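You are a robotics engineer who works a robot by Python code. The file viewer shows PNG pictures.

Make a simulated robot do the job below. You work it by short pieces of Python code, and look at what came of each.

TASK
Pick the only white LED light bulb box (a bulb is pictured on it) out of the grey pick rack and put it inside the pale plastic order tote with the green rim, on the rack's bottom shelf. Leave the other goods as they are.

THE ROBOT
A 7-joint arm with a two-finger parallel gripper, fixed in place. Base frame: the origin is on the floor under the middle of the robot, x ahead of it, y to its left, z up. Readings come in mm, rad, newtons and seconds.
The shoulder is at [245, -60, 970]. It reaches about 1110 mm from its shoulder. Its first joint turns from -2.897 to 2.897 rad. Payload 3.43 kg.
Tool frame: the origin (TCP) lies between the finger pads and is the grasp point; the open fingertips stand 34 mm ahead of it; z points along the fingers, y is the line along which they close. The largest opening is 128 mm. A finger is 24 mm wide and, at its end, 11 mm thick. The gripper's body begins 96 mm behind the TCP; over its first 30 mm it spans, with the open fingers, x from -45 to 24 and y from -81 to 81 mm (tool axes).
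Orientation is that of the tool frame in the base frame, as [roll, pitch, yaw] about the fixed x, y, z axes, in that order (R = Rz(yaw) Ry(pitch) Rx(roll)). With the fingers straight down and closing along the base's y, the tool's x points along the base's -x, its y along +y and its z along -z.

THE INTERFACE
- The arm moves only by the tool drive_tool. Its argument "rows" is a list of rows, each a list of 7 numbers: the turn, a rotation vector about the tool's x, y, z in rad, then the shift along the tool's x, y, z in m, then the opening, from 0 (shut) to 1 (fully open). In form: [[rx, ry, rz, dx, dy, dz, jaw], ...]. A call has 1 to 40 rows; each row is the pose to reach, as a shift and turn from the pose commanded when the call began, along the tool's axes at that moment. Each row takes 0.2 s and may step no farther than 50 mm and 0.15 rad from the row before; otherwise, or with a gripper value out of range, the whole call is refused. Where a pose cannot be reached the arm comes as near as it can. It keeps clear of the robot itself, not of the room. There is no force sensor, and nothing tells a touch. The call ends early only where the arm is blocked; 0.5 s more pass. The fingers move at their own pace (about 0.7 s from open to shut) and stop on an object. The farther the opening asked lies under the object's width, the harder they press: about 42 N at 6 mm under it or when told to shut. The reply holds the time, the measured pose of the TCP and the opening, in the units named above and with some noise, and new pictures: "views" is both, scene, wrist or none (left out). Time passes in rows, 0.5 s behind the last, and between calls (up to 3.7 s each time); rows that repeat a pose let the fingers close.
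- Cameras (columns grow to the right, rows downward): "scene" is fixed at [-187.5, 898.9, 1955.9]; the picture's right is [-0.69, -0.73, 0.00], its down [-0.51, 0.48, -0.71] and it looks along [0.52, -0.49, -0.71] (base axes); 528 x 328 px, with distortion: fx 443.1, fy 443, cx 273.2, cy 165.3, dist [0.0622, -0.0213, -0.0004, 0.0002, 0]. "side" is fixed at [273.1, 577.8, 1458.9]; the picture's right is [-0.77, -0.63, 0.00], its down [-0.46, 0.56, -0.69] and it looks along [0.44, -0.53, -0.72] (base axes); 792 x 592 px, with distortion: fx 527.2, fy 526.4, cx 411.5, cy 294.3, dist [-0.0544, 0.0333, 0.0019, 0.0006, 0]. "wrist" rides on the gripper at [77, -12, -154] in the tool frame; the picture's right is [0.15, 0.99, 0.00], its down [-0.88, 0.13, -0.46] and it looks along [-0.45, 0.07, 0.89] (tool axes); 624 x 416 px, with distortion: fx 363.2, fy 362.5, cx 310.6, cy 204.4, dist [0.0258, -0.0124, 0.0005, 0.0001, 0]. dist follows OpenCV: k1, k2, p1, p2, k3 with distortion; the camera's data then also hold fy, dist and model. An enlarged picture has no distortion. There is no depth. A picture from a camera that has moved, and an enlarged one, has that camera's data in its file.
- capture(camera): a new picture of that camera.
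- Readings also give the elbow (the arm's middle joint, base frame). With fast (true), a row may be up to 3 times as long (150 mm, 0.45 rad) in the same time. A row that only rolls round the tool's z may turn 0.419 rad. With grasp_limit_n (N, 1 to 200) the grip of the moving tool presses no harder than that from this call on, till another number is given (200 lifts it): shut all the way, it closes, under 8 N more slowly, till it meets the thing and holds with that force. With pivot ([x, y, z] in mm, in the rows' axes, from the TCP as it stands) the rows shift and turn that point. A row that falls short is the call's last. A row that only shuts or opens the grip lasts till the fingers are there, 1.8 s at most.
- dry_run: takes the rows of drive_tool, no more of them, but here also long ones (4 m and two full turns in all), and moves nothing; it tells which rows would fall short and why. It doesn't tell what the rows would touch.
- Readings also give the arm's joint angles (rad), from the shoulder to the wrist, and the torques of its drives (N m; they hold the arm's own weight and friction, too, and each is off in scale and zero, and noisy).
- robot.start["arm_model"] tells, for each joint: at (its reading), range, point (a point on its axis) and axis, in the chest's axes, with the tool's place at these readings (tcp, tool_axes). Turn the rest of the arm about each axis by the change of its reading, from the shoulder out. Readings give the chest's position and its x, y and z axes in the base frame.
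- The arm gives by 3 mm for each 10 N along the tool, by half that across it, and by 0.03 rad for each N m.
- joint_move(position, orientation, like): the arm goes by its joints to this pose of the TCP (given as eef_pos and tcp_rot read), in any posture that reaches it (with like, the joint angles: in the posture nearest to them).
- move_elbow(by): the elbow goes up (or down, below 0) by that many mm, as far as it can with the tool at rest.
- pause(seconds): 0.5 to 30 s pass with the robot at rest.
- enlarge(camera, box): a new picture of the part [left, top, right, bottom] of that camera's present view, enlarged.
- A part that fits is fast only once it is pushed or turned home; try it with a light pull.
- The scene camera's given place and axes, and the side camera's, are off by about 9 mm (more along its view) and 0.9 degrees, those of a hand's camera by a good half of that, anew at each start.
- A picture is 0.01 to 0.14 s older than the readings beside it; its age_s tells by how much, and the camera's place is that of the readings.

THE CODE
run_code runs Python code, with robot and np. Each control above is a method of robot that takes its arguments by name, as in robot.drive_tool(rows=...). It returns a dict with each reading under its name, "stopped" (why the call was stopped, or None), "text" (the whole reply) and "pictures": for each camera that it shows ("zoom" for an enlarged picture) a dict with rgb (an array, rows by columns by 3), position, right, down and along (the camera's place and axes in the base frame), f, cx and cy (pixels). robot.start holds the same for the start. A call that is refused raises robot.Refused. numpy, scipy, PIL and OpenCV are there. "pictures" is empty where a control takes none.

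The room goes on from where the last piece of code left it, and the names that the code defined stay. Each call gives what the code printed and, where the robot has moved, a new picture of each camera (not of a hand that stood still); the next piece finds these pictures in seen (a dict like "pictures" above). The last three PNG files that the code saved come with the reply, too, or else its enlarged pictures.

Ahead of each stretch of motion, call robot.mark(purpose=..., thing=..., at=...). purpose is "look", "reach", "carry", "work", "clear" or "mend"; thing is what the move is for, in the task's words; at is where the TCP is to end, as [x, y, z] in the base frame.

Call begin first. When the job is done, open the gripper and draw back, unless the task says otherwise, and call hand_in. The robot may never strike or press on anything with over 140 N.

Request:
begin()

```text
The code runs in /workdir/runs/start0.
time_s: 0.0
eef_pos: [545.6, -328.5, 1070.6]
tcp_rot: [-3.141, -0.001, -3.141]
finger_gap: 128.1
joint angles: [0.483, -0.106, -0.243, 2.019, 0.049, 1.215, -0.77]
joint torques: [-0.77, -9.5, -0.83, -15.19, 0.03, 0.08, 0.25]
elbow: [236.3, -65.2, 1427.9]
chest position: [258.3, -0.2, 965.7]
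chest axes: [[0.9999, 0.0, -0.0137], [0.0, 1.0, 0.0], [0.0137, 0.0, 0.9999]]
at 0 s; pictures: scene, wrist, side
```

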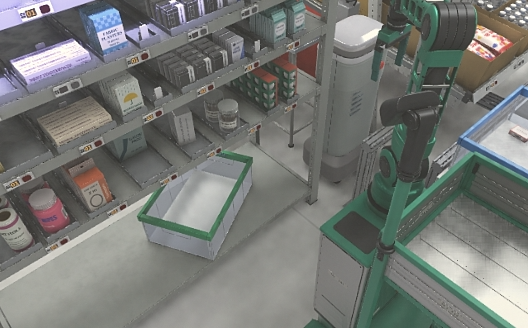

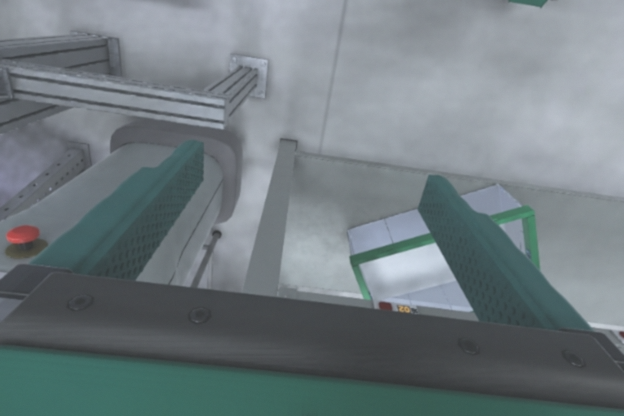

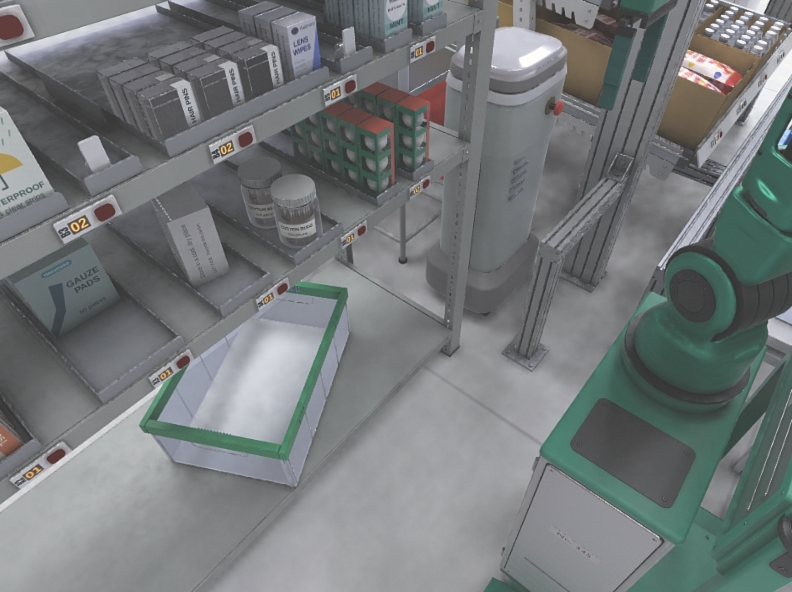

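```python
print(robot.start.keys())
print(robot.start['arm_model'])
print(robot.start['text'])
for k,v in robot.start['pictures'].items():
    print(k,{a:b for a,b in v.items() if a!='rgb'})
r=robot.enlarge(camera='side',box=[130,160,290,320])
print(r['text'])
r=robot.enlarge(camera='scene',box=[0,0,180,130])
r=robot.enlarge(camera='scene',box=[0,120,180,270])
```

```text
dict_keys(['stopped', 'text', 'time_s', 'eef_pos', 'tcp_rot', 'finger_gap', 'joint angles', 'joint torques', 'elbow', 'chest position', 'chest axes', 'pictures', 'arm_model'])
{'at': [0.48293, -0.10629, -0.2433, 2.01935, 0.04835, 1.21527, -0.77056], 'range': [[-2.86234, 2.86234], [-1.46608, 2.05949], [-2.56563, 2.56563], [0.03491, 2.56563], [-1.46608, 1.46608], [-2.00713, 2.00713], [-3.00197, 3.00197]], 'point': [[-11.2, -60.0, -146.5], [-13.3, -60.0, 3.5], [-28.0, -53.2, 139.2], [-31.6, -64.9, 460.7], [205.0, -271.2, 395.3], [263.8, -327.5, 366.9], [265.6, -327.5, 296.9]], 'axis': [[0.0137, 0.0, -0.9999], [0.4643, 0.8857, 0.0063], [-0.1075, 0.0493, 0.993], [0.6624, 0.7484, 0.0346], [-0.2246, 0.2424, -0.9438], [0.6961, 0.7177, 0.0187], [0.0268, 0.0, -0.9996]], 'slides': [False, False, False, False, False, False, False], 'tcp': [270.5, -327.5, 115.9], 'tool_axes': [[-0.9996, -0.0002, -0.0268], [-0.0002, 1.0, 0.0], [0.0268, 0.0, -0.9996]]}
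time_s: 0.0
eef_pos: [545.6, -328.5, 1070.6]
tcp_rot: [-3.141, -0.001, -3.141]
finger_gap: 128.1
joint angles: [0.483, -0.106, -0.243, 2.019, 0.049, 1.215, -0.77]
joint torques: [-0.77, -9.5, -0.83, -15.19, 0.03, 0.08, 0.25]
elbow: [236.3, -65.2, 1427.9]
chest position: [258.3, -0.2, 965.7]
chest axes: [[0.9999, 0.0, -0.0137], [0.0, 1.0, 0.0], [0.0137, 0.0, 0.9999]]
scene {'position': array([-187.5,  898.9, 1955.9]), 'right': array([-0.6859, -0.7277,  0.    ]), 'down': array([-0.5141,  0.4846, -0.7077]), 'along': array([ 0.515 , -0.4854, -0.7065]), 'f': 443.1, 'cx': 273.2, 'cy': 165.3, 'fy': 443.0, 'dist': array([ 0.0622, -0.0213, -0.0004,  0.0002,  0.    ]), 'model': 'radial', 'age_s': 0.054}
wrist {'position': array([ 467.9, -340.2, 1224.3]), 'right': array([-1.471e-01,  9.891e-01,  6.000e-04]), 'down': array([0.8812, 0.1308, 0.4544]), 'along': array([ 0.4494,  0.0674, -0.8908]), 'f': 363.2, 'cx': 310.6, 'cy': 204.4, 'fy': 362.5, 'dist': array([ 0.0258, -0.0124,  0.0005,  0.0001,  0.    ]), 'model': 'radial', 'age_s': 0.034}
side {'position': array([ 273.1,  577.8, 1458.9]), 'right': array([-0.7733, -0.634 ,  0.    ]), 'down': array([-0.4594,  0.5604, -0.6891]), 'along': array([ 0.4369, -0.5329, -0.7246]), 'f': 527.2, 'cx': 411.5, 'cy': 294.3, 'fy': 526.4, 'dist': array([-0.0544,  0.0333,  0.0019,  0.0006,  0.    ]), 'model': 'radial', 'age_s': 0.052}
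3.61 times; it has an f, cx and cy of its own
at 0 s; pictures: 002_zoom.png, 003_zoom.png, 004_zoom.png
```

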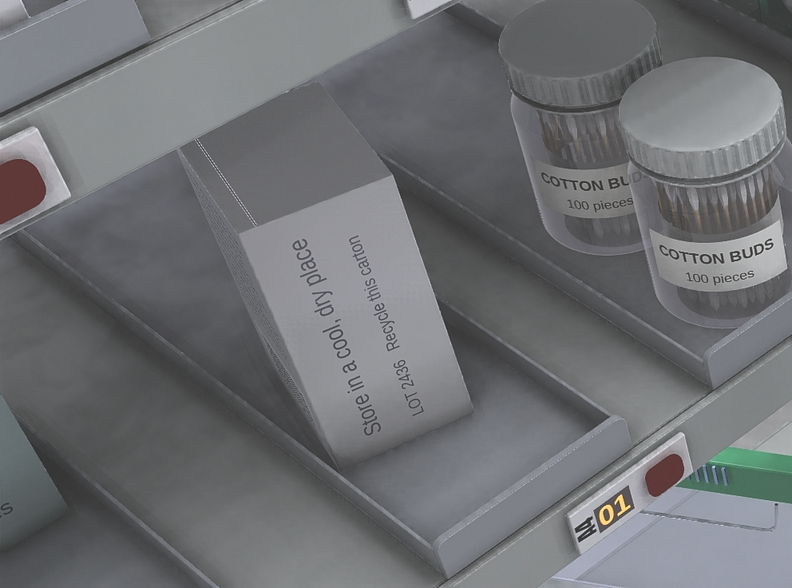

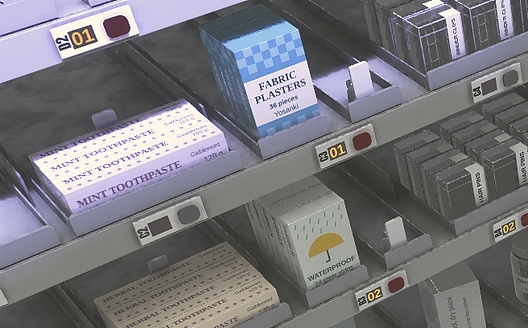

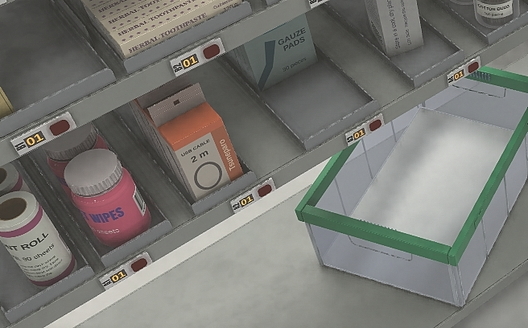

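```python
r=robot.enlarge(camera='scene',box=[150,95,220,155])
r=robot.enlarge(camera='scene',box=[140,0,330,120])
r=robot.enlarge(camera='side',box=[200,0,480,210])
```

```text
at 0 s; pictures: 005_zoom.png, 006_zoom.png, 007_zoom.png
```

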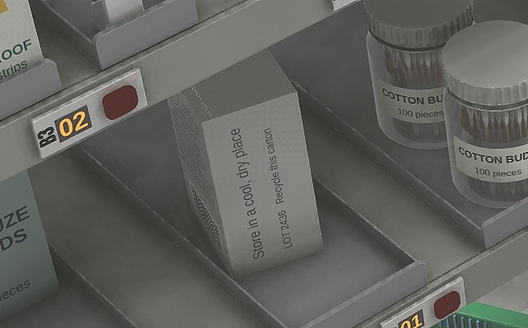

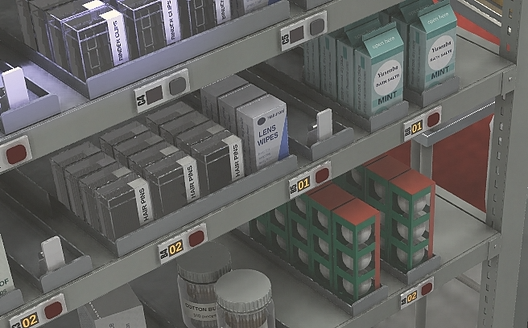

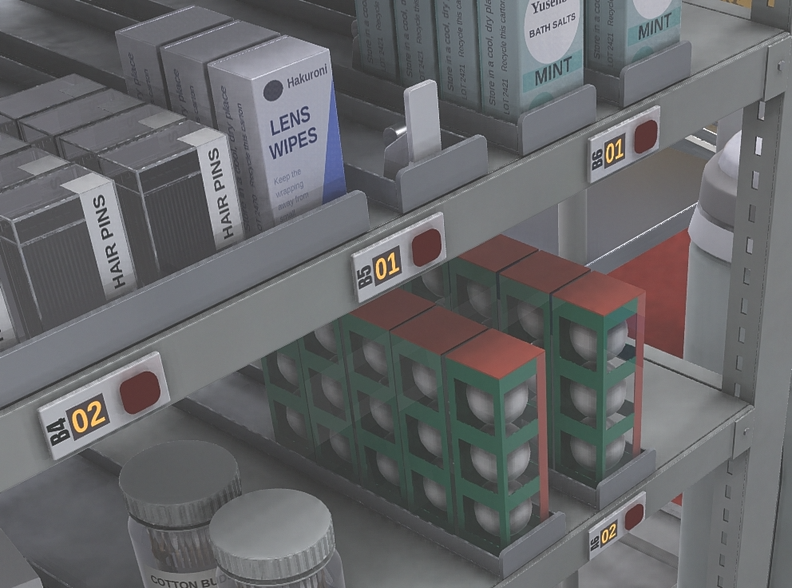

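```python
import cv2
from PIL import Image
from scipy.spatial.transform import Rotation as Rot
def ray(cam,uv):
    K=np.array([[cam['f'],0,cam['cx']],[0,cam.get('fy',cam['f']),cam['cy']],[0,0,1.]])
    d=cam.get('dist',None)
    d=np.zeros(5) if d is None else np.array(d,float)
    p=cv2.undistortPoints(np.array([[uv]],float),K,d)[0,0]
    v=p[0]*np.array(cam['right'])+p[1]*np.array(cam['down'])+np.array(cam['along'])
    return np.array(cam['position'],float),v/np.linalg.norm(v)
def proj(cam,P):
    P=np.atleast_2d(np.array(P,float))-np.array(cam['position'])
    Q=np.stack([P@np.array(cam['right']),P@np.array(cam['down']),P@np.array(cam['along'])],1)
    K=np.array([[cam['f'],0,cam['cx']],[0,cam.get('fy',cam['f']),cam['cy']],[0,0,1.]])
    d=cam.get('dist',None)
    d=np.zeros(5) if d is None else np.array(d,float)
    return cv2.projectPoints(Q,np.zeros(3),np.zeros(3),K,d)[0][:,0]
def onplane(cam,uv,ax,val):
    o,v=ray(cam,uv); return o+v*(val-o[ax])/v[ax]
def tri(obs):
    A=np.zeros((3,3));b=np.zeros(3);rs=[]
    for c,uv in obs:
        o,v=ray(c,uv);M=np.eye(3)-np.outer(v,v);A+=M;b+=M@o;rs.append((o,M))
    P=np.linalg.solve(A,b)
    return P,[round(float(np.linalg.norm(M@(P-o))),1) for o,M in rs]
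S0=robot.start['pictures']
np.set_printoptions(precision=3,suppress=True)
def up(cam,box,s,name):
    im=Image.fromarray(np.array(cam['rgb']).astype(np.uint8)).crop(box)
    im=im.resize((im.width*s,im.height*s),Image.BICUBIC); im.save(name)
z1=robot.enlarge(camera='side',box=[120,260,380,500])['pictures']['zoom']
z2=robot.enlarge(camera='wrist',box=[260,120,560,330])['pictures']['zoom']
z3=robot.enlarge(camera='scene',box=[120,130,340,270])['pictures']['zoom']
for z in (z1,z2,z3): print({a:b for a,b in z.items() if a!='rgb'},z['rgb'].shape)
```

```text
{'position': array([ 273.1,  577.8, 1458.9]), 'right': array([-0.773, -0.634,  0.   ]), 'down': array([-0.459,  0.56 , -0.689]), 'along': array([ 0.437, -0.533, -0.725]), 'f': 1267.6, 'cx': 790.7, 'cy': 84.6, 'age_s': 0.052} (588, 792, 3)
{'position': array([ 467.9, -340.2, 1224.3]), 'right': array([-0.147,  0.989,  0.001]), 'down': array([0.881, 0.131, 0.454]), 'along': array([ 0.449,  0.067, -0.891]), 'f': 716.2, 'cx': 118.2, 'cy': 166.5, 'age_s': 0.034} (414, 624, 3)
{'position': array([-187.5,  898.9, 1955.9]), 'right': array([-0.686, -0.728,  0.   ]), 'down': array([-0.514,  0.485, -0.708]), 'along': array([ 0.515, -0.485, -0.707]), 'f': 1042.3, 'cx': 364.4, 'cy': 82.9, 'age_s': 0.054} (328, 528, 3)
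at 0 s; pictures: 008_zoom.png, 009_zoom.png, 010_zoom.png
```

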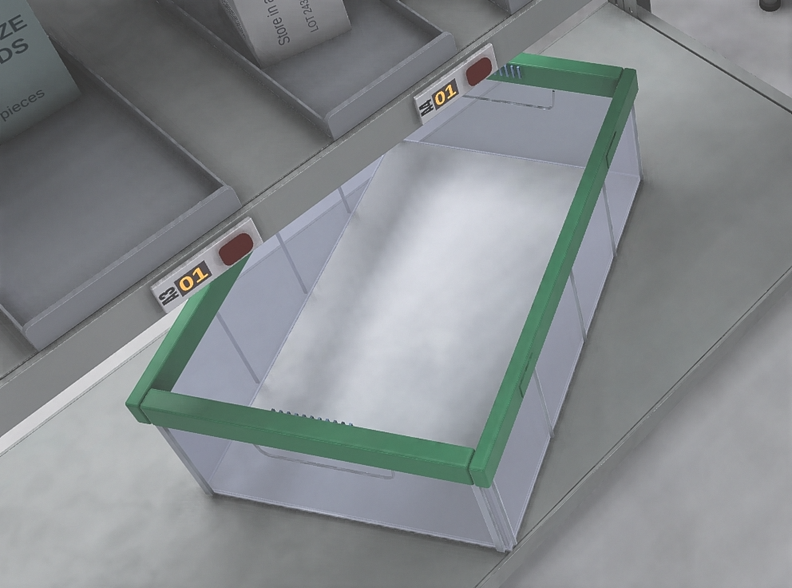

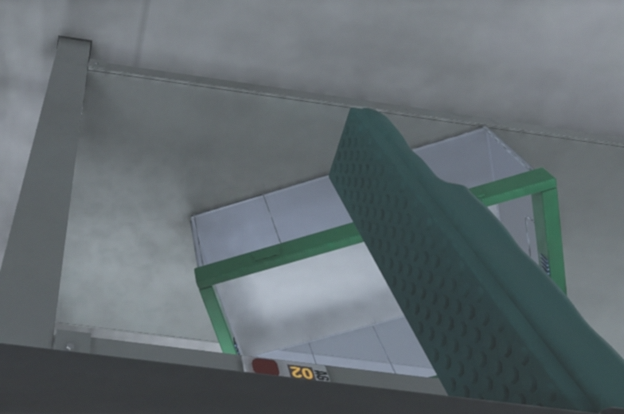

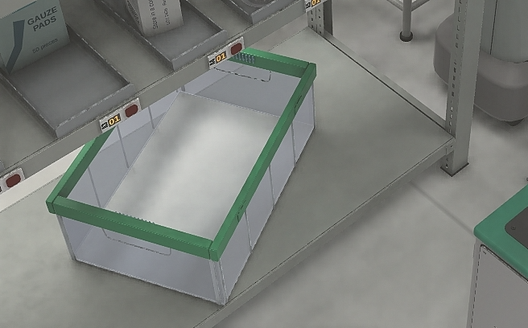

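```python
for n,o in dict(A=[(z1,(487,455)),(z2,(556,178)),(z3,(216,247))],B=[(z1,(636,69)),(z2,(196,269)),(z3,(315,64))],
  Ab=[(z1,(509,551)),(z2,(486,126)),(z3,(222,304))],Bb=[(z1,(642,178)),(z2,(191,215)),(z3,(314,130))],
  foot=[(S0['side'],(450,356)),(z2,(92,41)),(z3,(452,176))],
  C=[(z1,(127,402)),(z3,(47,201))],
  A6=[(S0['side'],(426,184)),(z2,(265,366)),(S0['scene'],(293,105))]).items():
    print(n,tri(o), tri(o[:2]))
print(onplane(S0['side'],(450,356),2,0),onplane(z2,(92,41),2,0),onplane(z3,(452,176),2,0))
```

```text
A (array([838.028, 315.186, 372.943]), [10.6, 9.4, 7.2]) (array([841.211, 320.796, 363.07 ]), [8.3, 8.3])
B (array([1073.109, -135.161,  370.509]), [18.6, 22.1, 14.7]) (array([1081.099, -131.955,  351.369]), [18.0, 18.0])
Ab (array([849.364, 319.68 , 168.796]), [13.5, 8.4, 11.4]) (array([855.014, 328.722, 148.862]), [6.4, 6.4])
Bb (array([1079.929, -122.872,  174.826]), [14.5, 7.9, 10.6]) (array([1090.082, -119.687,  159.364]), [8.9, 8.9])
foot (array([ 833.84 , -330.744,   53.886]), [15.1, 3.6, 13.8]) (array([ 842.734, -329.067,   36.095]), [6.8, 6.8])
C (array([1044.927,  512.966,  502.669]), [2.2, 2.2]) (array([1044.927,  512.966,  502.669]), [2.2, 2.2])
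A6 (array([ 837.652, -174.406,  815.503]), [10.1, 10.7, 12.8]) (array([ 841.333, -170.299,  805.448]), [6.8, 6.8])
[ 864.627 -352.402    0.   ] [ 846.84  -329.733    0.   ] [ 857.984 -379.959   -0.   ]
at 0 s; pictures: none, as the robot has not moved
```

```python
sd=S0['side'];sc=S0['scene'];wr=S0['wrist']
up(sd,(0,180,400,500),3,'a.png')
up(sd,(300,0,660,380),3,'b.png')
up(sc,(240,0,528,220),4,'c.png')
```

```text
at 0 s; pictures: a.png, b.png, c.png
```

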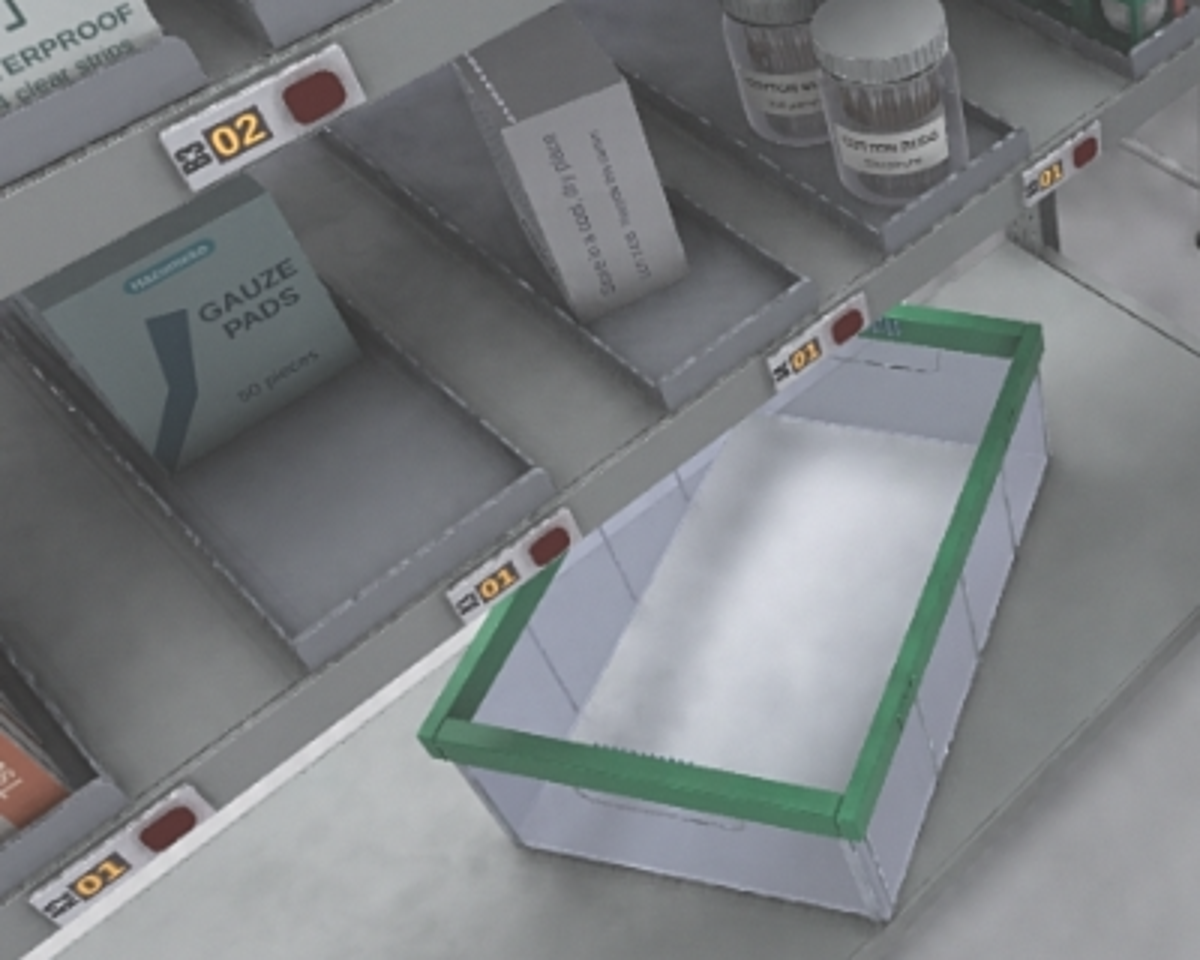

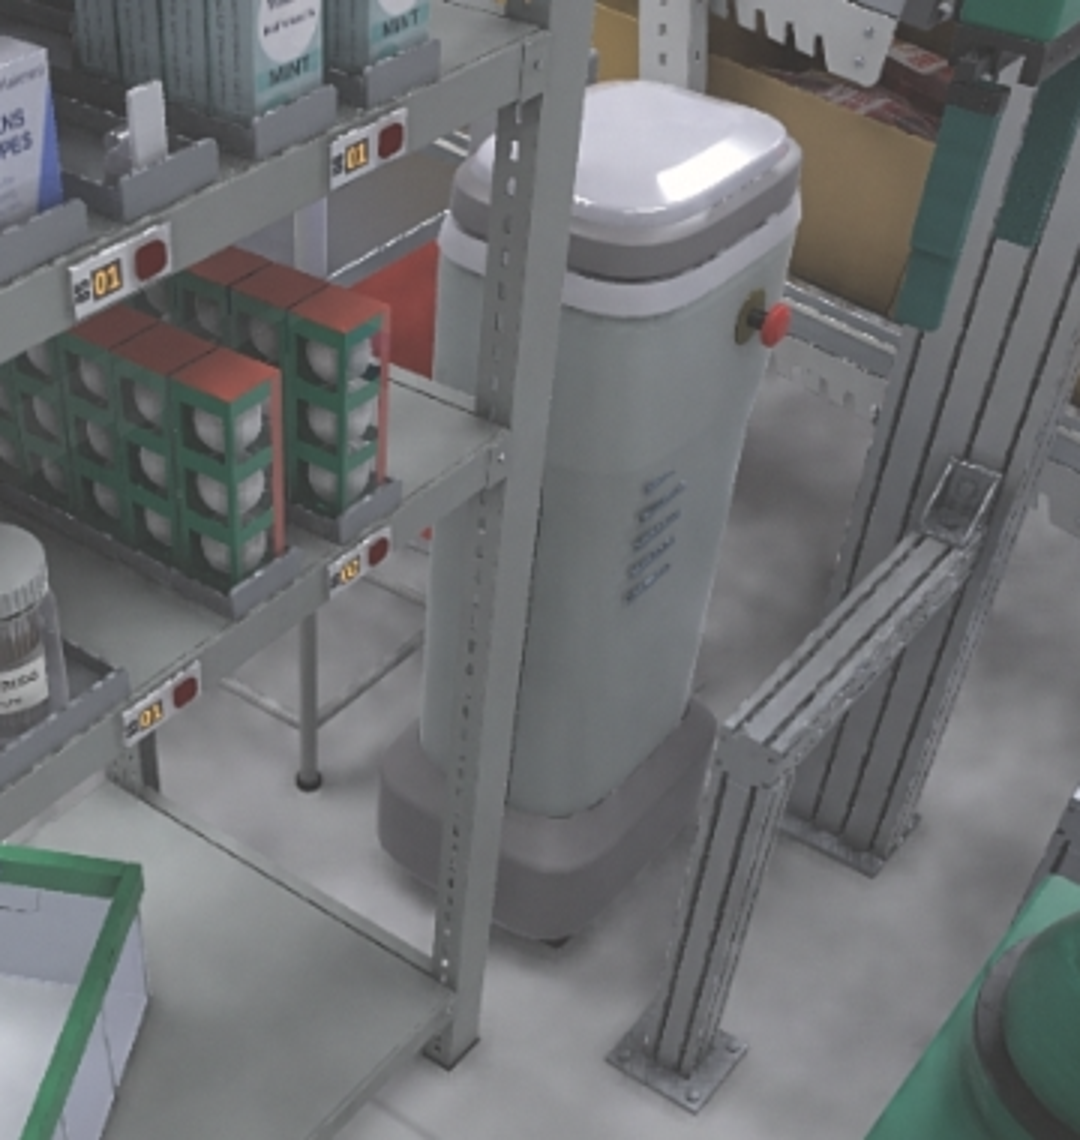

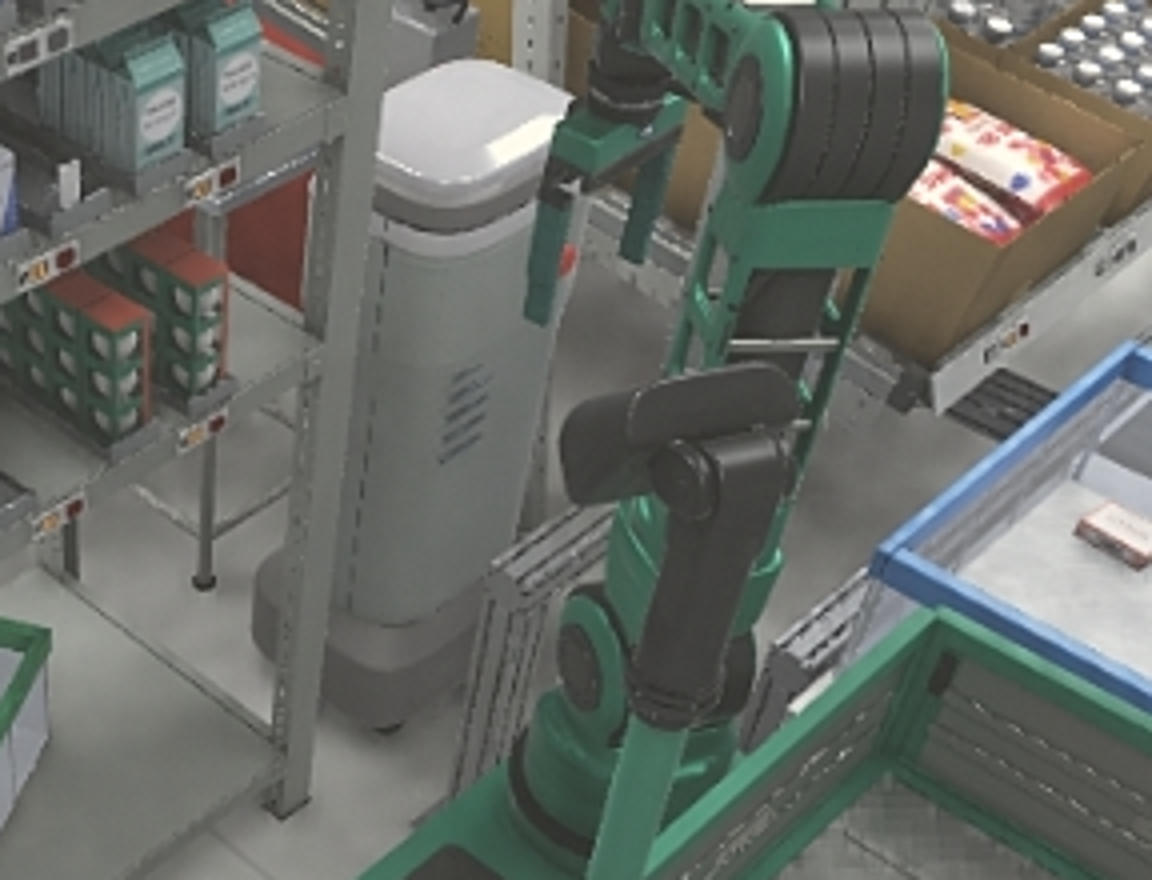

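```python
tips=[[545.6,-259,1036.6],[545.6,-398,1036.6]]
print(proj(sd,tips),proj(sc,tips),proj(wr,tips))
# shelf edges on plane x=850
for n,uv in dict(A_edge_r=(467,142),A_edge_m=(103,405),A_edge_l=(0,478),B_edge_r=(478,10),B_l=(0,245),B_low=(0,281),B_low2=(190,181),A4a=(222,316),A4b=(272,281),bot_r=(448,331),bot_l=(293,489)).items():
    print(n,onplane(sd,uv,0,850))
```

```text
[[602.714 113.67 ]
 [635.548  85.804]] [[368.421  84.762]
 [392.004  69.716]] [[431.256 193.563]
 [184.32  159.7  ]]
A_edge_r [ 850.    -322.884  840.606]
A_edge_m [850.    551.657 829.929]
A_edge_l [850.    689.371 831.283]
B_edge_r [ 850.    -323.149 1120.771]
B_l [ 850.     535.425 1113.761]
B_low [ 850.     555.242 1077.2  ]
B_low2 [ 850.     321.018 1076.472]
A4a [850.    346.137 836.432]
A4b [850.    243.794 835.34 ]
bot_r [ 850.    -305.177  190.194]
bot_l [850.    341.813 175.472]
at 0 s; pictures: none, as the robot has not moved
```

```python
zb=robot.enlarge(camera='side',box=[130,160,290,320])['pictures']['zoom']
bl=onplane(zb,(340,470),2,835);br=onplane(zb,(473,411),2,835)
print(bl,br,np.linalg.norm(bl-br))
def onvert(cam,uv,P):
    o,v=ray(cam,uv); t=((P-o)[:2]@v[:2])/(v[:2]@v[:2]); return o+t*v
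tl=onvert(zb,(241,234),bl);tr=onvert(zb,(392,174),br)
print(tl,tr)
h=(tl[2]+tr[2])/2
for uv in [(241,234),(392,174),(178,149),(320,81)]: print(onplane(zb,uv,2,h))
for uv in [(443,583),(630,445)]: print(onplane(zb,uv,2,833))
for uv in [(436,545),(620,417)]: print(onplane(zb,uv,0,853))
```

```text
[940.026 337.28  835.   ] [924.766 274.386 835.   ] 64.71897477332112
[939.663 336.281 971.82 ] [924.507 273.832 972.877]
[938.94  336.543 972.349]
[925.216 273.502 972.349]
[1010.649  320.856  972.349]
[1007.292  252.771  972.349]
[848.699 348.711 833.   ]
[851.608 241.223 833.   ]
[853.    343.658 850.324]
[853.    241.622 850.596]
at 0 s; pictures: 011_zoom.png
```

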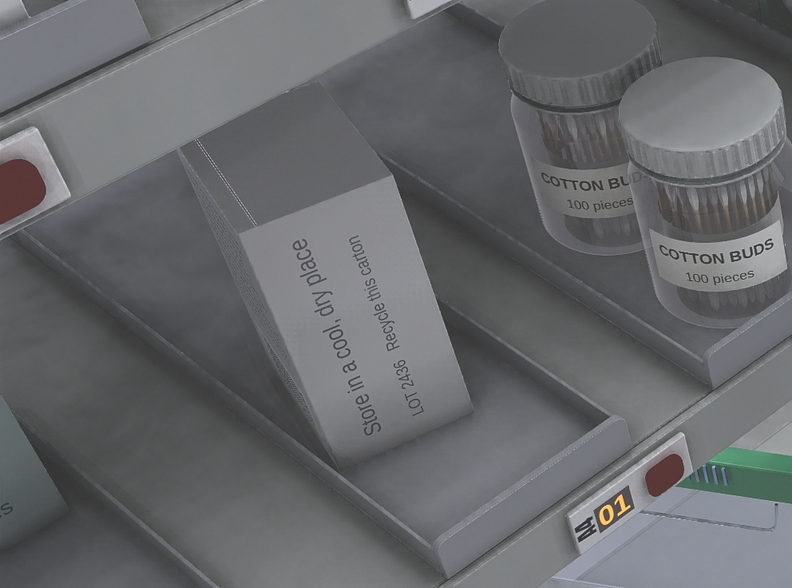

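```python
Z={}
def zoom(name,cam,box):
    Z[name]=robot.enlarge(camera=cam,box=box)['pictures']['zoom']; return Z[name]
zoom('s_tip','side',[560,20,692,119])
zoom('c_tip','scene',[340,35,428,90])
zoom('w_left','wrist',[170,30,350,170])
```

```text
at 0 s; pictures: 012_zoom.png, 013_zoom.png, 014_zoom.png
```

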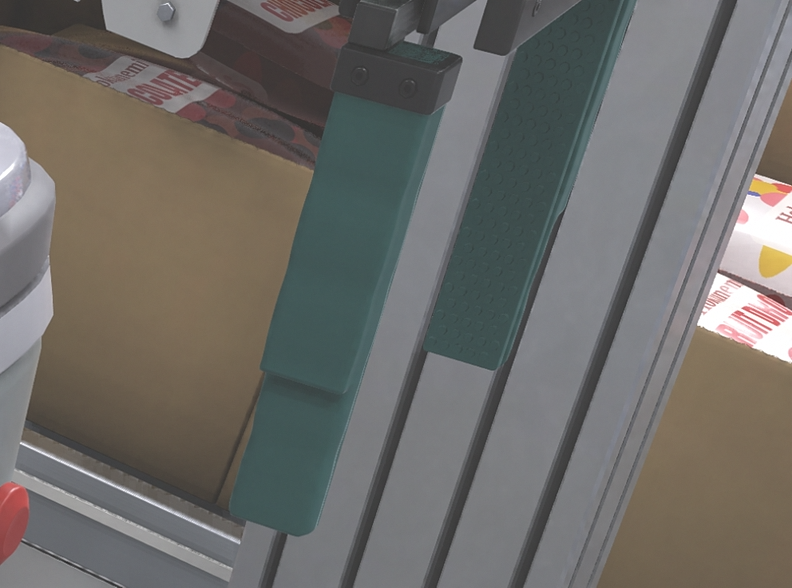

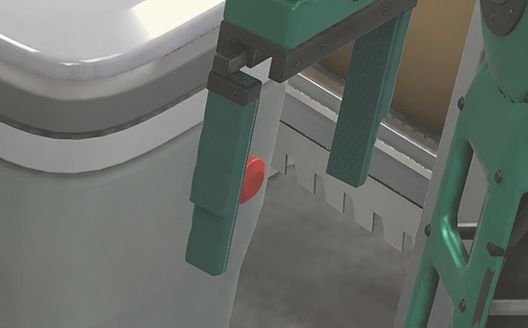

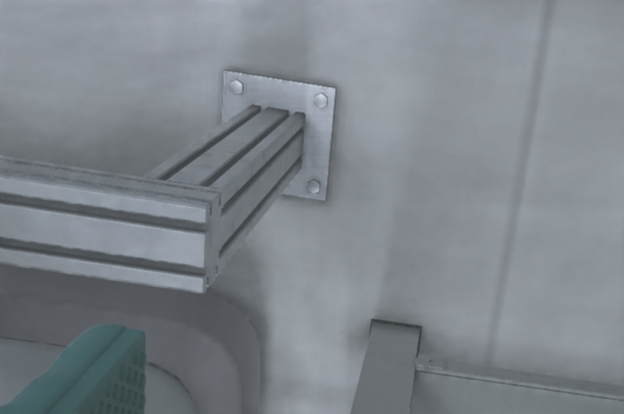

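```python
zoom('s_foot','side',[420,240,620,390])
zoom('c_foot','scene',[280,130,400,215])
zoom('w_tote','wrist',[330,170,560,330])
```

```text
at 0 s; pictures: 015_zoom.png, 016_zoom.png, 017_zoom.png
```

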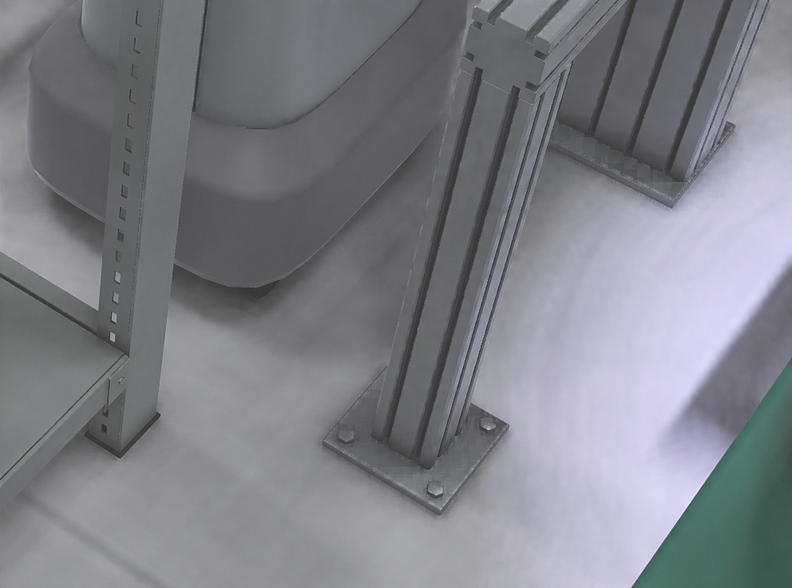

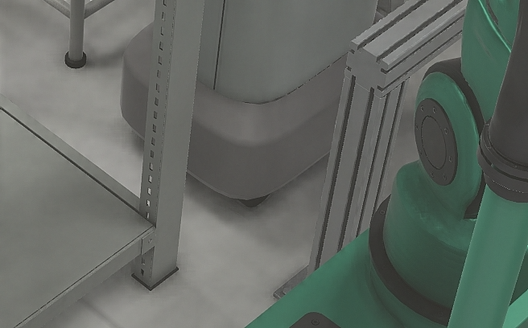

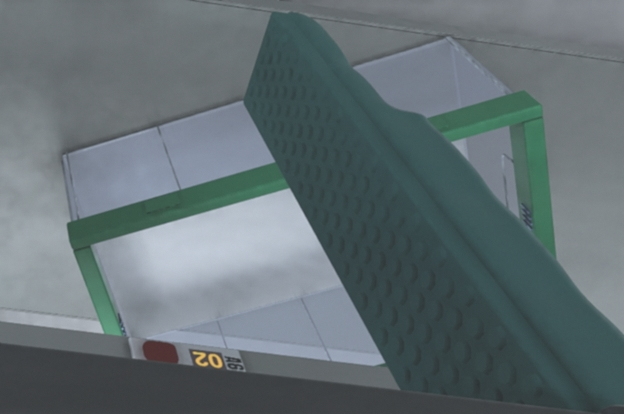

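```python
zoom('s_lab','side',[330,120,490,260])
zoom('c_lab','scene',[230,75,330,140])
zoom('c_lab2','scene',[100,130,240,225])
```

```text
at 0 s; pictures: 018_zoom.png, 019_zoom.png, 020_zoom.png
```

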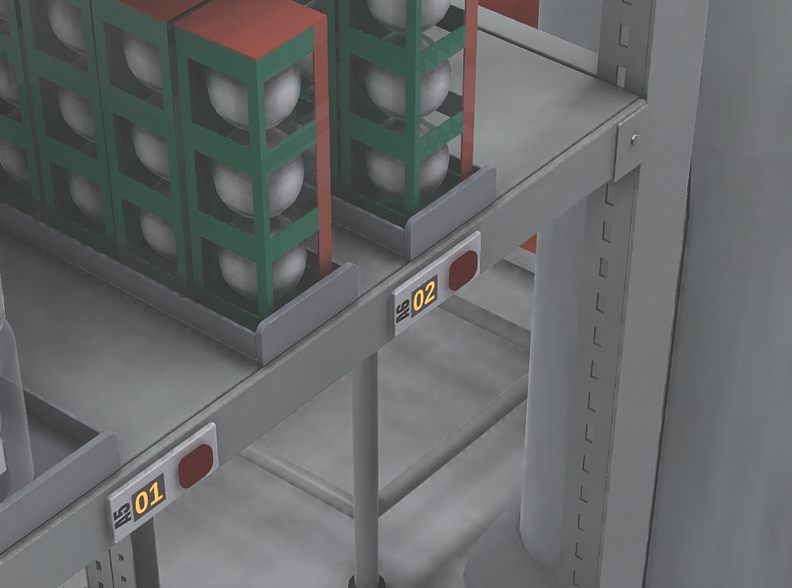

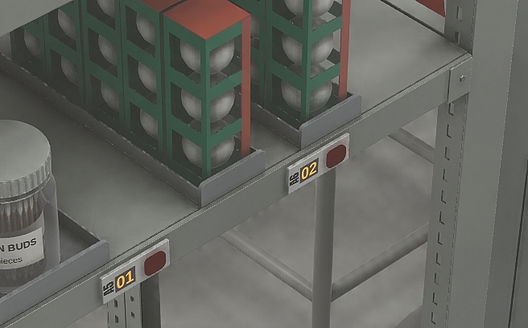

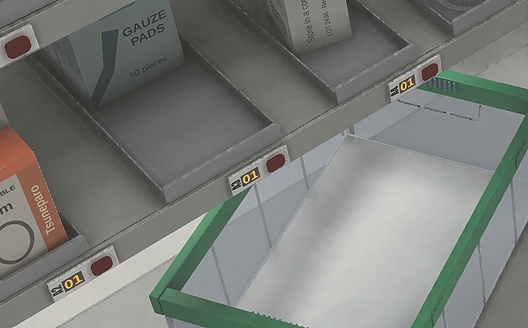

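```python
zoom('s_t1','side',[130,380,320,500])
zoom('s_t2','side',[240,260,380,365])
zoom('c_t1','scene',[130,195,230,265])
```

```text
at 0 s; pictures: 021_zoom.png, 022_zoom.png, 023_zoom.png
```

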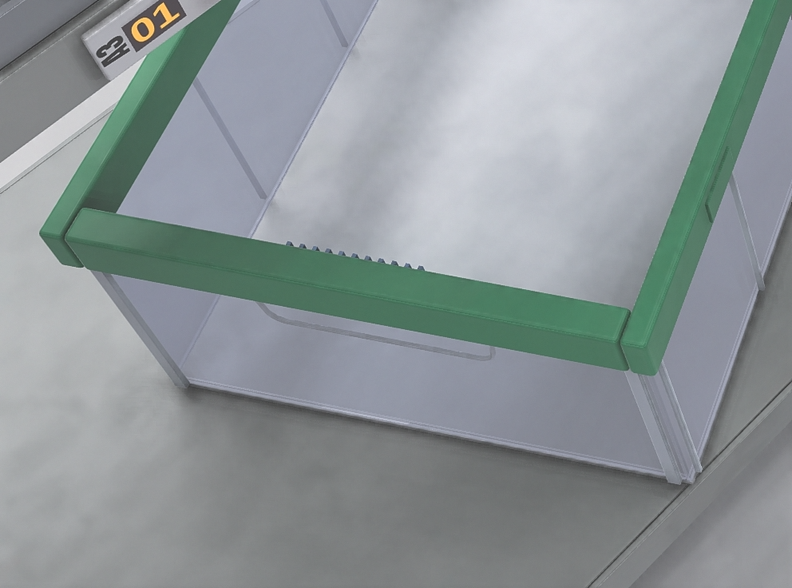

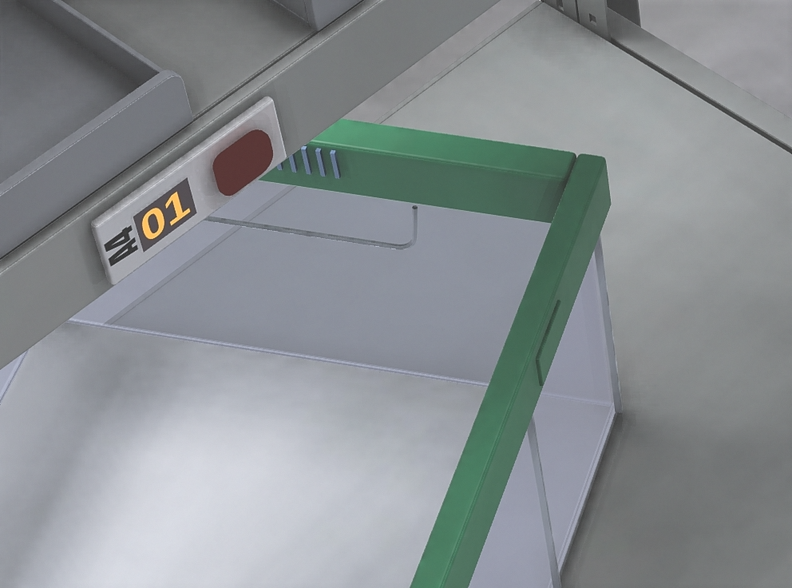

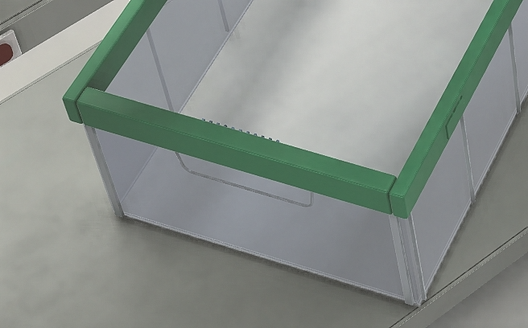

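```python
from scipy.optimize import least_squares
Z.update(z1=z1,z2=z2,z3=z3,zb=zb,sd=sd,sc=sc,wr=wr)
def Rt(rot): return Rot.from_euler('xyz',rot).as_matrix()
def fam(c):
    p=np.array(c['position'])
    if np.linalg.norm(p-sd['position'])<1: return 0
    if np.linalg.norm(p-sc['position'])<1: return 1
    return 2
def corr(c,x):
    k=fam(c); d=x[6*k:6*k+6]
    B=np.stack([c['right'],c['down'],c['along']],1)
    c2=dict(c); c2['position']=np.array(c['position'])+B@d[:3]
    B2=B@Rot.from_rotvec(d[3:]/1000).as_matrix()
    c2['right'],c2['down'],c2['along']=B2.T
    return c2
T0=np.array(robot.start['eef_pos']);R0=Rt(robot.start['tcp_rot'])
def tp(v): return T0+R0@np.array(v,float)
par0=dict(tx=845,ty=318,tyaw=.49,tL=510,tW=300,tz=365,tzb=165,ins=5,
 bx=650,by=-500,bz=14,bs=50,ps=65,fx=850,fy=-330,fw=45,ex=650,ey=-500,ez=500,ew=30,
 lx=845,lz=815,ryaw=0,l6=-170,l5=50,l4=280,l3=500,l2=700)
def model(p):
    u=np.array([np.sin(p['tyaw']),-np.cos(p['tyaw']),0]);w=np.array([np.cos(p['tyaw']),np.sin(p['tyaw']),0]);A=np.array([p['tx'],p['ty'],p['tz']]);dz=np.array([0,0,p['tzb']-p['tz']]);i=p['ins']
    M={}
    M['A']=A;M['B']=A+u*p['tL'];M['C']=A+w*p['tW']
    M['Ab']=A+dz+i*(u+w);M['Bb']=M['B']+dz+i*(w-u);M['Cb']=M['C']+dz+i*(u-w)
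    for n,(a,b) in dict(pp=(1,1),mp=(-1,1),mm=(-1,-1)).items():
        M['bolt'+n]=np.array([p['bx']+a*p['bs'],p['by']+b*p['bs'],p['bz']])
        M['pl'+n]=np.array([p['bx']+a*p['ps'],p['by']+b*p['ps'],p['bz']-6])
    M['f1']=np.array([p['fx'],p['fy'],2]);M['f2']=np.array([p['fx'],p['fy']-p['fw'],2])
    M['e1']=np.array([p['ex']+p['ew'],p['ey'],p['ez']]);M['e2']=np.array([p['ex']-p['ew'],p['ey'],p['ez']])
    for k in '65432': M['l'+k]=np.array([p['lx']+p['ryaw']*p['l'+k],p['l'+k],p['lz']])
    M['r+']=tp([-11.5,-64,34]);M['r-']=tp([11.5,-64,34]);M['l+']=tp([-11.5,64,34]);M['l-']=tp([11.5,64,34])
    return M
OBS=[('r+','s_tip',(424,349)),('r-','s_tip',(497,370)),('r+','c_tip',(327,176)),('r-','c_tip',(358,187)),
('l-','w_tote',(272,13)),('l+','w_tote',(244,97)),('r-','w_left',(144,332)),
('boltpp','s_foot',(346,436)),('boltmp','s_foot',(435,489)),('boltmm','s_foot',(487,424)),
('boltpp','w_left',(314,186)),('boltmp','w_left',(320,100)),('boltmm','w_left',(236,87)),
('plpp','s_foot',(323,440)),('plmp','s_foot',(443,506)),('plmm','s_foot',(509,424)),
('plpp','w_left',(326,200)),('plmp','w_left',(336,88)),('plmm','w_left',(224,70)),('plpp','c_foot',(275,293)),
('f1','s_foot',(121,456)),('f2','s_foot',(160,414)),('f1','w_left',(422,326)),('f2','w_left',(371,320)),('f1','c_foot',(151,289)),('f2','c_foot',(179,268)),
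('e1','s_foot',(472,20)),('e2','s_foot',(547,44)),('e1','w_left',(204,292)),('e2','w_left',(208,200)),('e1','c_foot',(352,43)),('e2','c_foot',(386,58)),
('A','s_t1',(650,346)),('C','s_t1',(39,232)),('B','s_t2',(606,156)),('A','c_t1',(406,198)),('C','c_t1',(63,97)),('B','z3',(316,64)),
('A','w_tote',(542,105)),('B','w_tote',(70,245)),
('Ab','s_t1',(695,483)),('Cb','s_t1',(180,388)),('Bb','s_t2',(622,412)),('Ab','c_t1',(421,304)),('Cb','c_t1',(118,217)),('Bb','z3',(314,130)),('Ab','w_tote',(449,37)),('Bb','w_tote',(62,154)),
('l6','s_lab',(463,269)),('l5','s_lab',(195,465)),('l4','s_t2',(243,162)),('l3','z1',(236,248)),('l2','sd',(56,456)),
('l6','c_lab',(336,155)),('l5','c_lab',(155,262)),('l4','c_lab2',(430,71)),('l3','c_lab2',(275,162)),('l2','c_lab2',(102,265)),('l6','w_tote',(160,351))]
base_f=[527.2,443.1,363.2]
def solve(OBS,par0,model,x0=None):
    keys=list(par0)
    def res(x):
        p=dict(zip(keys,x[18:]));M=model(p);r=[]
        C={n:corr(Z[n],x) for n in set(o[1] for o in OBS)}
        for n,c,uv in OBS:
            s=Z[c]['f']/base_f[fam(Z[c])]*0.5+0.8
            r+=list((proj(C[c],M[n])[0]-uv)/s)
        sig=np.array([6,6,10,10,10,10]*2+[3,3,5,6,6,6])
        r+=list(x[:18]/sig)
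        r.append((p['bz']-13)/4)
        return np.array(r)
    x=np.r_[np.zeros(18),[par0[k] for k in keys]]
    s=least_squares(res,x,loss='soft_l1',x_scale='jac')
    cov=np.linalg.pinv(s.jac.T@s.jac)
    return s.x,dict(zip(keys,s.x[18:])),s.fun,dict(zip(keys,np.sqrt(np.diag(cov))[18:]))
X,P,F,SG=solve(OBS,par0,model)
print(X[:18].reshape(3,6))
print({k:(round(v,3),round(SG[k],2)) for k,v in P.items()})
for i,o in enumerate(OBS):
    if np.abs(F[2*i:2*i+2]).max()>1.2: print(o,F[2*i:2*i+2])
```

```text
[[-5.956  0.165  7.867 -7.789  4.266  0.751]
 [-2.176  2.261  0.781 -9.737 -9.667 -3.225]
 [-2.27  -0.502 -6.711 -4.478 -1.869 -2.296]]
{'tx': (np.float64(843.815), np.float64(4.59)), 'ty': (np.float64(332.902), np.float64(4.26)), 'tyaw': (np.float64(0.498), np.float64(0.0)), 'tL': (np.float64(527.606), np.float64(2.56)), 'tW': (np.float64(365.093), np.float64(2.25)), 'tz': (np.float64(345.164), np.float64(3.63)), 'tzb': (np.float64(139.118), np.float64(4.56)), 'ins': (np.float64(8.348), np.float64(0.92)), 'bx': (np.float64(662.822), np.float64(4.26)), 'by': (np.float64(-518.186), np.float64(4.15)), 'bz': (np.float64(12.342), np.float64(3.13)), 'bs': (np.float64(44.853), np.float64(0.77)), 'ps': (np.float64(58.809), np.float64(0.77)), 'fx': (np.float64(851.171), np.float64(4.66)), 'fy': (np.float64(-335.186), np.float64(4.33)), 'fw': (np.float64(59.579), np.float64(2.58)), 'ex': (np.float64(662.207), np.float64(2.65)), 'ey': (np.float64(-489.374), np.float64(2.65)), 'ez': (np.float64(500.763), np.float64(4.18)), 'ew': (np.float64(29.404), np.float64(1.26)), 'lx': (np.float64(846.733), np.float64(2.59)), 'lz': (np.float64(798.027), np.float64(2.36)), 'ryaw': (np.float64(0.004), np.float64(0.0)), 'l6': (np.float64(-168.909), np.float64(1.95)), 'l5': (np.float64(31.443),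 np.float64(2.9)), 'l4': (np.float64(231.599), np.float64(3.25)), 'l3': (np.float64(431.903), np.float64(3.86)), 'l2': (np.float64(632.497), np.float64(4.59))}
('l+', 'w_tote', (244, 97)) [-0.362  1.958]
('plmp', 's_foot', (443, 506)) [-0.81   1.668]
('e1', 's_foot', (472, 20)) [ 0.42  -2.943]
('e2', 's_foot', (547, 44)) [0.411 1.34 ]
('e2', 'w_left', (208, 200)) [-0.091  2.261]
('e2', 'c_foot', (386, 58)) [0.53  3.132]
('B', 'w_tote', (70, 245)) [-0.287 -1.306]
('Bb', 'z3', (314, 130)) [ 0.454 -1.276]
('l6', 'w_tote', (160, 351)) [-0.069  1.445]
at 0 s; pictures: none, as the robot has not moved
```

```python
scC=corr(sc,X);sdC=corr(sd,X);zbC=corr(zb,X)
print(proj(scC,[tp([77,-12,-154]),tp([0,0,-96]),tp([0,0,-181]),tp([0,0,-251])]),proj(sdC,[tp([77,-12,-154]),tp([0,0,-96])]))
for n,uv in dict(A_edge_r=(467,142),A_edge_m=(103,405),A_edge_l=(0,478),B_edge_r=(478,10),B_l=(0,245),B_low=(0,281),B_low2=(190,181),A4a=(222,316),A4b=(272,281),bot_r=(448,331),bot_l=(293,489)).items():
    print(n,onplane(sdC,uv,0,853))
zs=816
bl=onplane(zbC,(340,470),2,zs);br=onplane(zbC,(473,411),2,zs)
print(bl,br,np.linalg.norm(bl-br))
tl=onvert(zbC,(241,234),bl);tr=onvert(zbC,(392,174),br)
print(tl,tr)
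h=(tl[2]+tr[2])/2
for uv in [(241,234),(392,174),(178,149),(320,81)]: print(onplane(zbC,uv,2,h))
zoom('c_hand','scene',[360,0,470,68])
zoom('s_hand','side',[590,0,792,150])
```

```text
[[418.65   30.381]
 [393.233  39.283]
 [398.33   15.506]
 [402.901  -5.726]] [[715.227 -19.172]
 [646.663  13.721]]
A_edge_r [ 853.    -326.392  824.139]
A_edge_m [853.    552.124 820.579]
A_edge_l [853.    689.613 823.075]
B_edge_r [ 853.    -324.827 1106.693]
B_l [ 853.     534.801 1105.239]
B_low [ 853.     554.687 1068.796]
B_low2 [ 853.     321.011 1066.495]
A4a [853.    346.489 825.437]
A4b [853.    243.909 823.494]
bot_r [ 853.    -312.672  160.92 ]
bot_l [853.    343.195 153.857]
[950.726 334.524 816.   ] [934.885 271.014 816.   ] 65.45486855760707
[950.273 333.284 955.223] [934.561 270.324 956.264]
[949.574 333.539 955.744]
[935.245 270.002 955.744]
[1021.122  317.736  955.744]
[1017.083  249.215  955.744]
at 0 s; pictures: 024_zoom.png, 025_zoom.png
```

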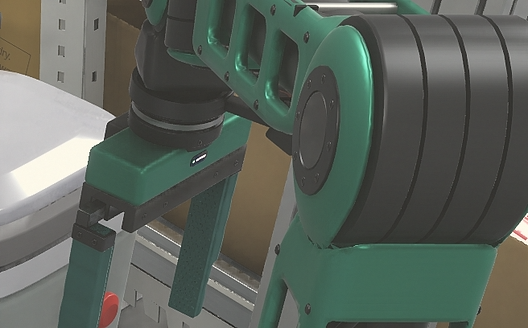

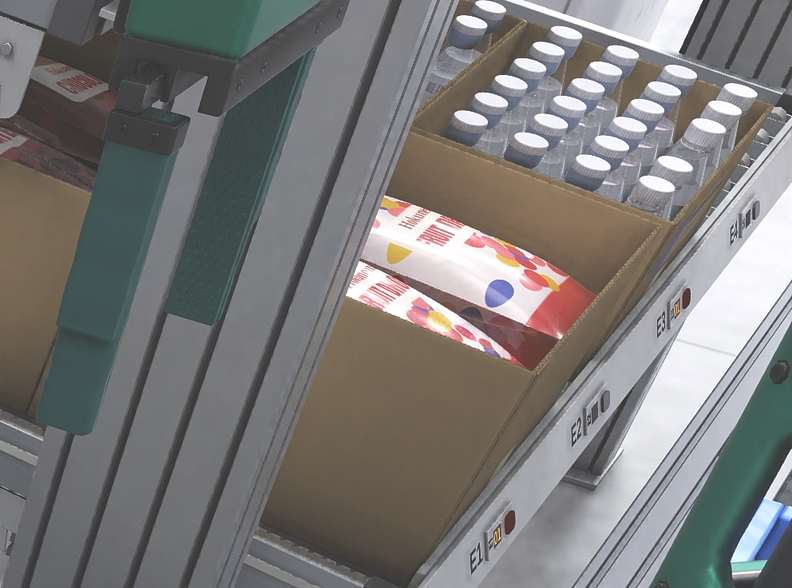

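```python
def Rtool(az,pitch,roll=0):
    # fingers point along azimuth az, pitched down by pitch; roll 0: camera below / toward the robot
    z=np.array([np.cos(az)*np.cos(pitch),np.sin(az)*np.cos(pitch),-np.sin(pitch)])
    y=np.array([-np.sin(az),np.cos(az),0]);x=np.cross(y,z)
    return np.stack([x,y,z],1)@Rot.from_rotvec([0,0,roll]).as_matrix()
CMD=[T0.copy(),R0.copy()]
def row(p,R,jaw,ref=None):
    p0,Ra=ref or CMD
    return [*Rot.from_matrix(Ra.T@R).as_rotvec(),*(Ra.T@(np.array(p)-p0)/1000),jaw]
D=np.radians
ty=P['tyaw'];U=np.array([np.sin(ty),-np.cos(ty),0]);W=np.array([np.cos(ty),np.sin(ty),0]);A0=np.array([P['tx'],P['ty'],0])
def tote(u,w,z): return A0+u*U+w*W+np.array([0,0,z])
pre=(np.array([770,330,1040.]),Rtool(D(-13),D(30)))
gr=(np.array([945,300,940.]),Rtool(D(-13),D(30)))
mid=(np.array([720,200,650.]),Rtool(ty,D(55)))
for ph in (50,60,70):
    r=robot.dry_run(rows=[row(*pre,1),row(*gr,1),row(*pre,1),row(*mid,1),row(tote(130,110,420),Rtool(ty,D(ph)),1),row(tote(130,130,275),Rtool(ty,D(ph)),1)])
    print(ph,r['text'])
print(r.keys())
```

```text
50 every row is in reach
60 every row is in reach
70 would fall short: row 6 (row 6: the arm is stretched; short by 38.0 mm and 0.0 rad; no clear posture reaches the last pose from here)
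dict_keys(['stopped', 'text', 'would fall short', 'pictures'])
at 0 s; pictures: scene, wrist, side
```

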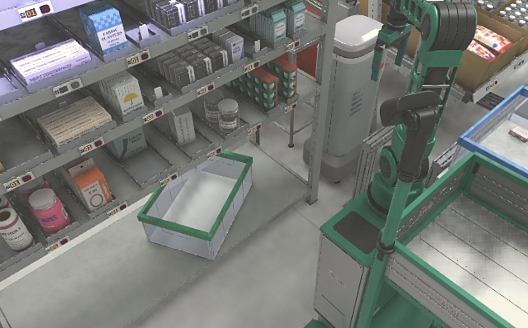

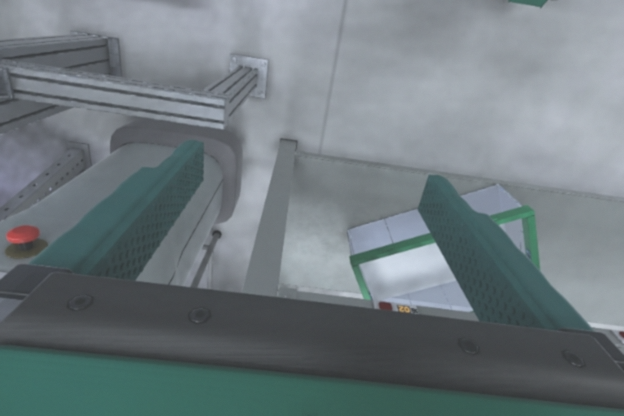

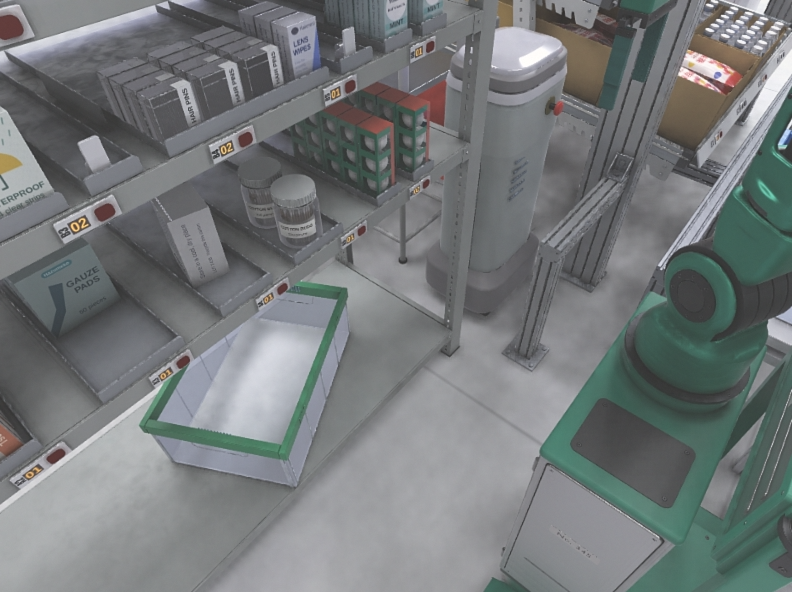

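```python
base=[row(*mid,1)]
def ok(p,R):
    r=robot.dry_run(rows=base+[row(p+np.array([0,0,150])-40*W,R,1),row(p,R,1)])
    return r['text']
for ph in (40,45,50,55,60,65):
  for z in (275,):
    lo,hi=60,240
    for _ in range(6):
        m=(lo+hi)/2
        if ok(tote(125,m,z),Rtool(ty-0.07,D(ph))).startswith('every'): lo=m
        else: hi=m
    wp=tote(125,lo,z)-251*Rtool(ty-0.07,D(ph))[:,2]
    print(ph,z,lo,np.linalg.norm(wp-np.array([245,-60,970])))
```

```text
40 275 158.4375 866.258347990756
45 275 155.625 865.9897042520569
50 275 152.8125 868.0713156146674
55 275 144.375 867.8039291861496
60 275 133.125 867.2671043749469
65 275 121.875 868.6457967705298
at 0 s; pictures: scene, wrist, side
```

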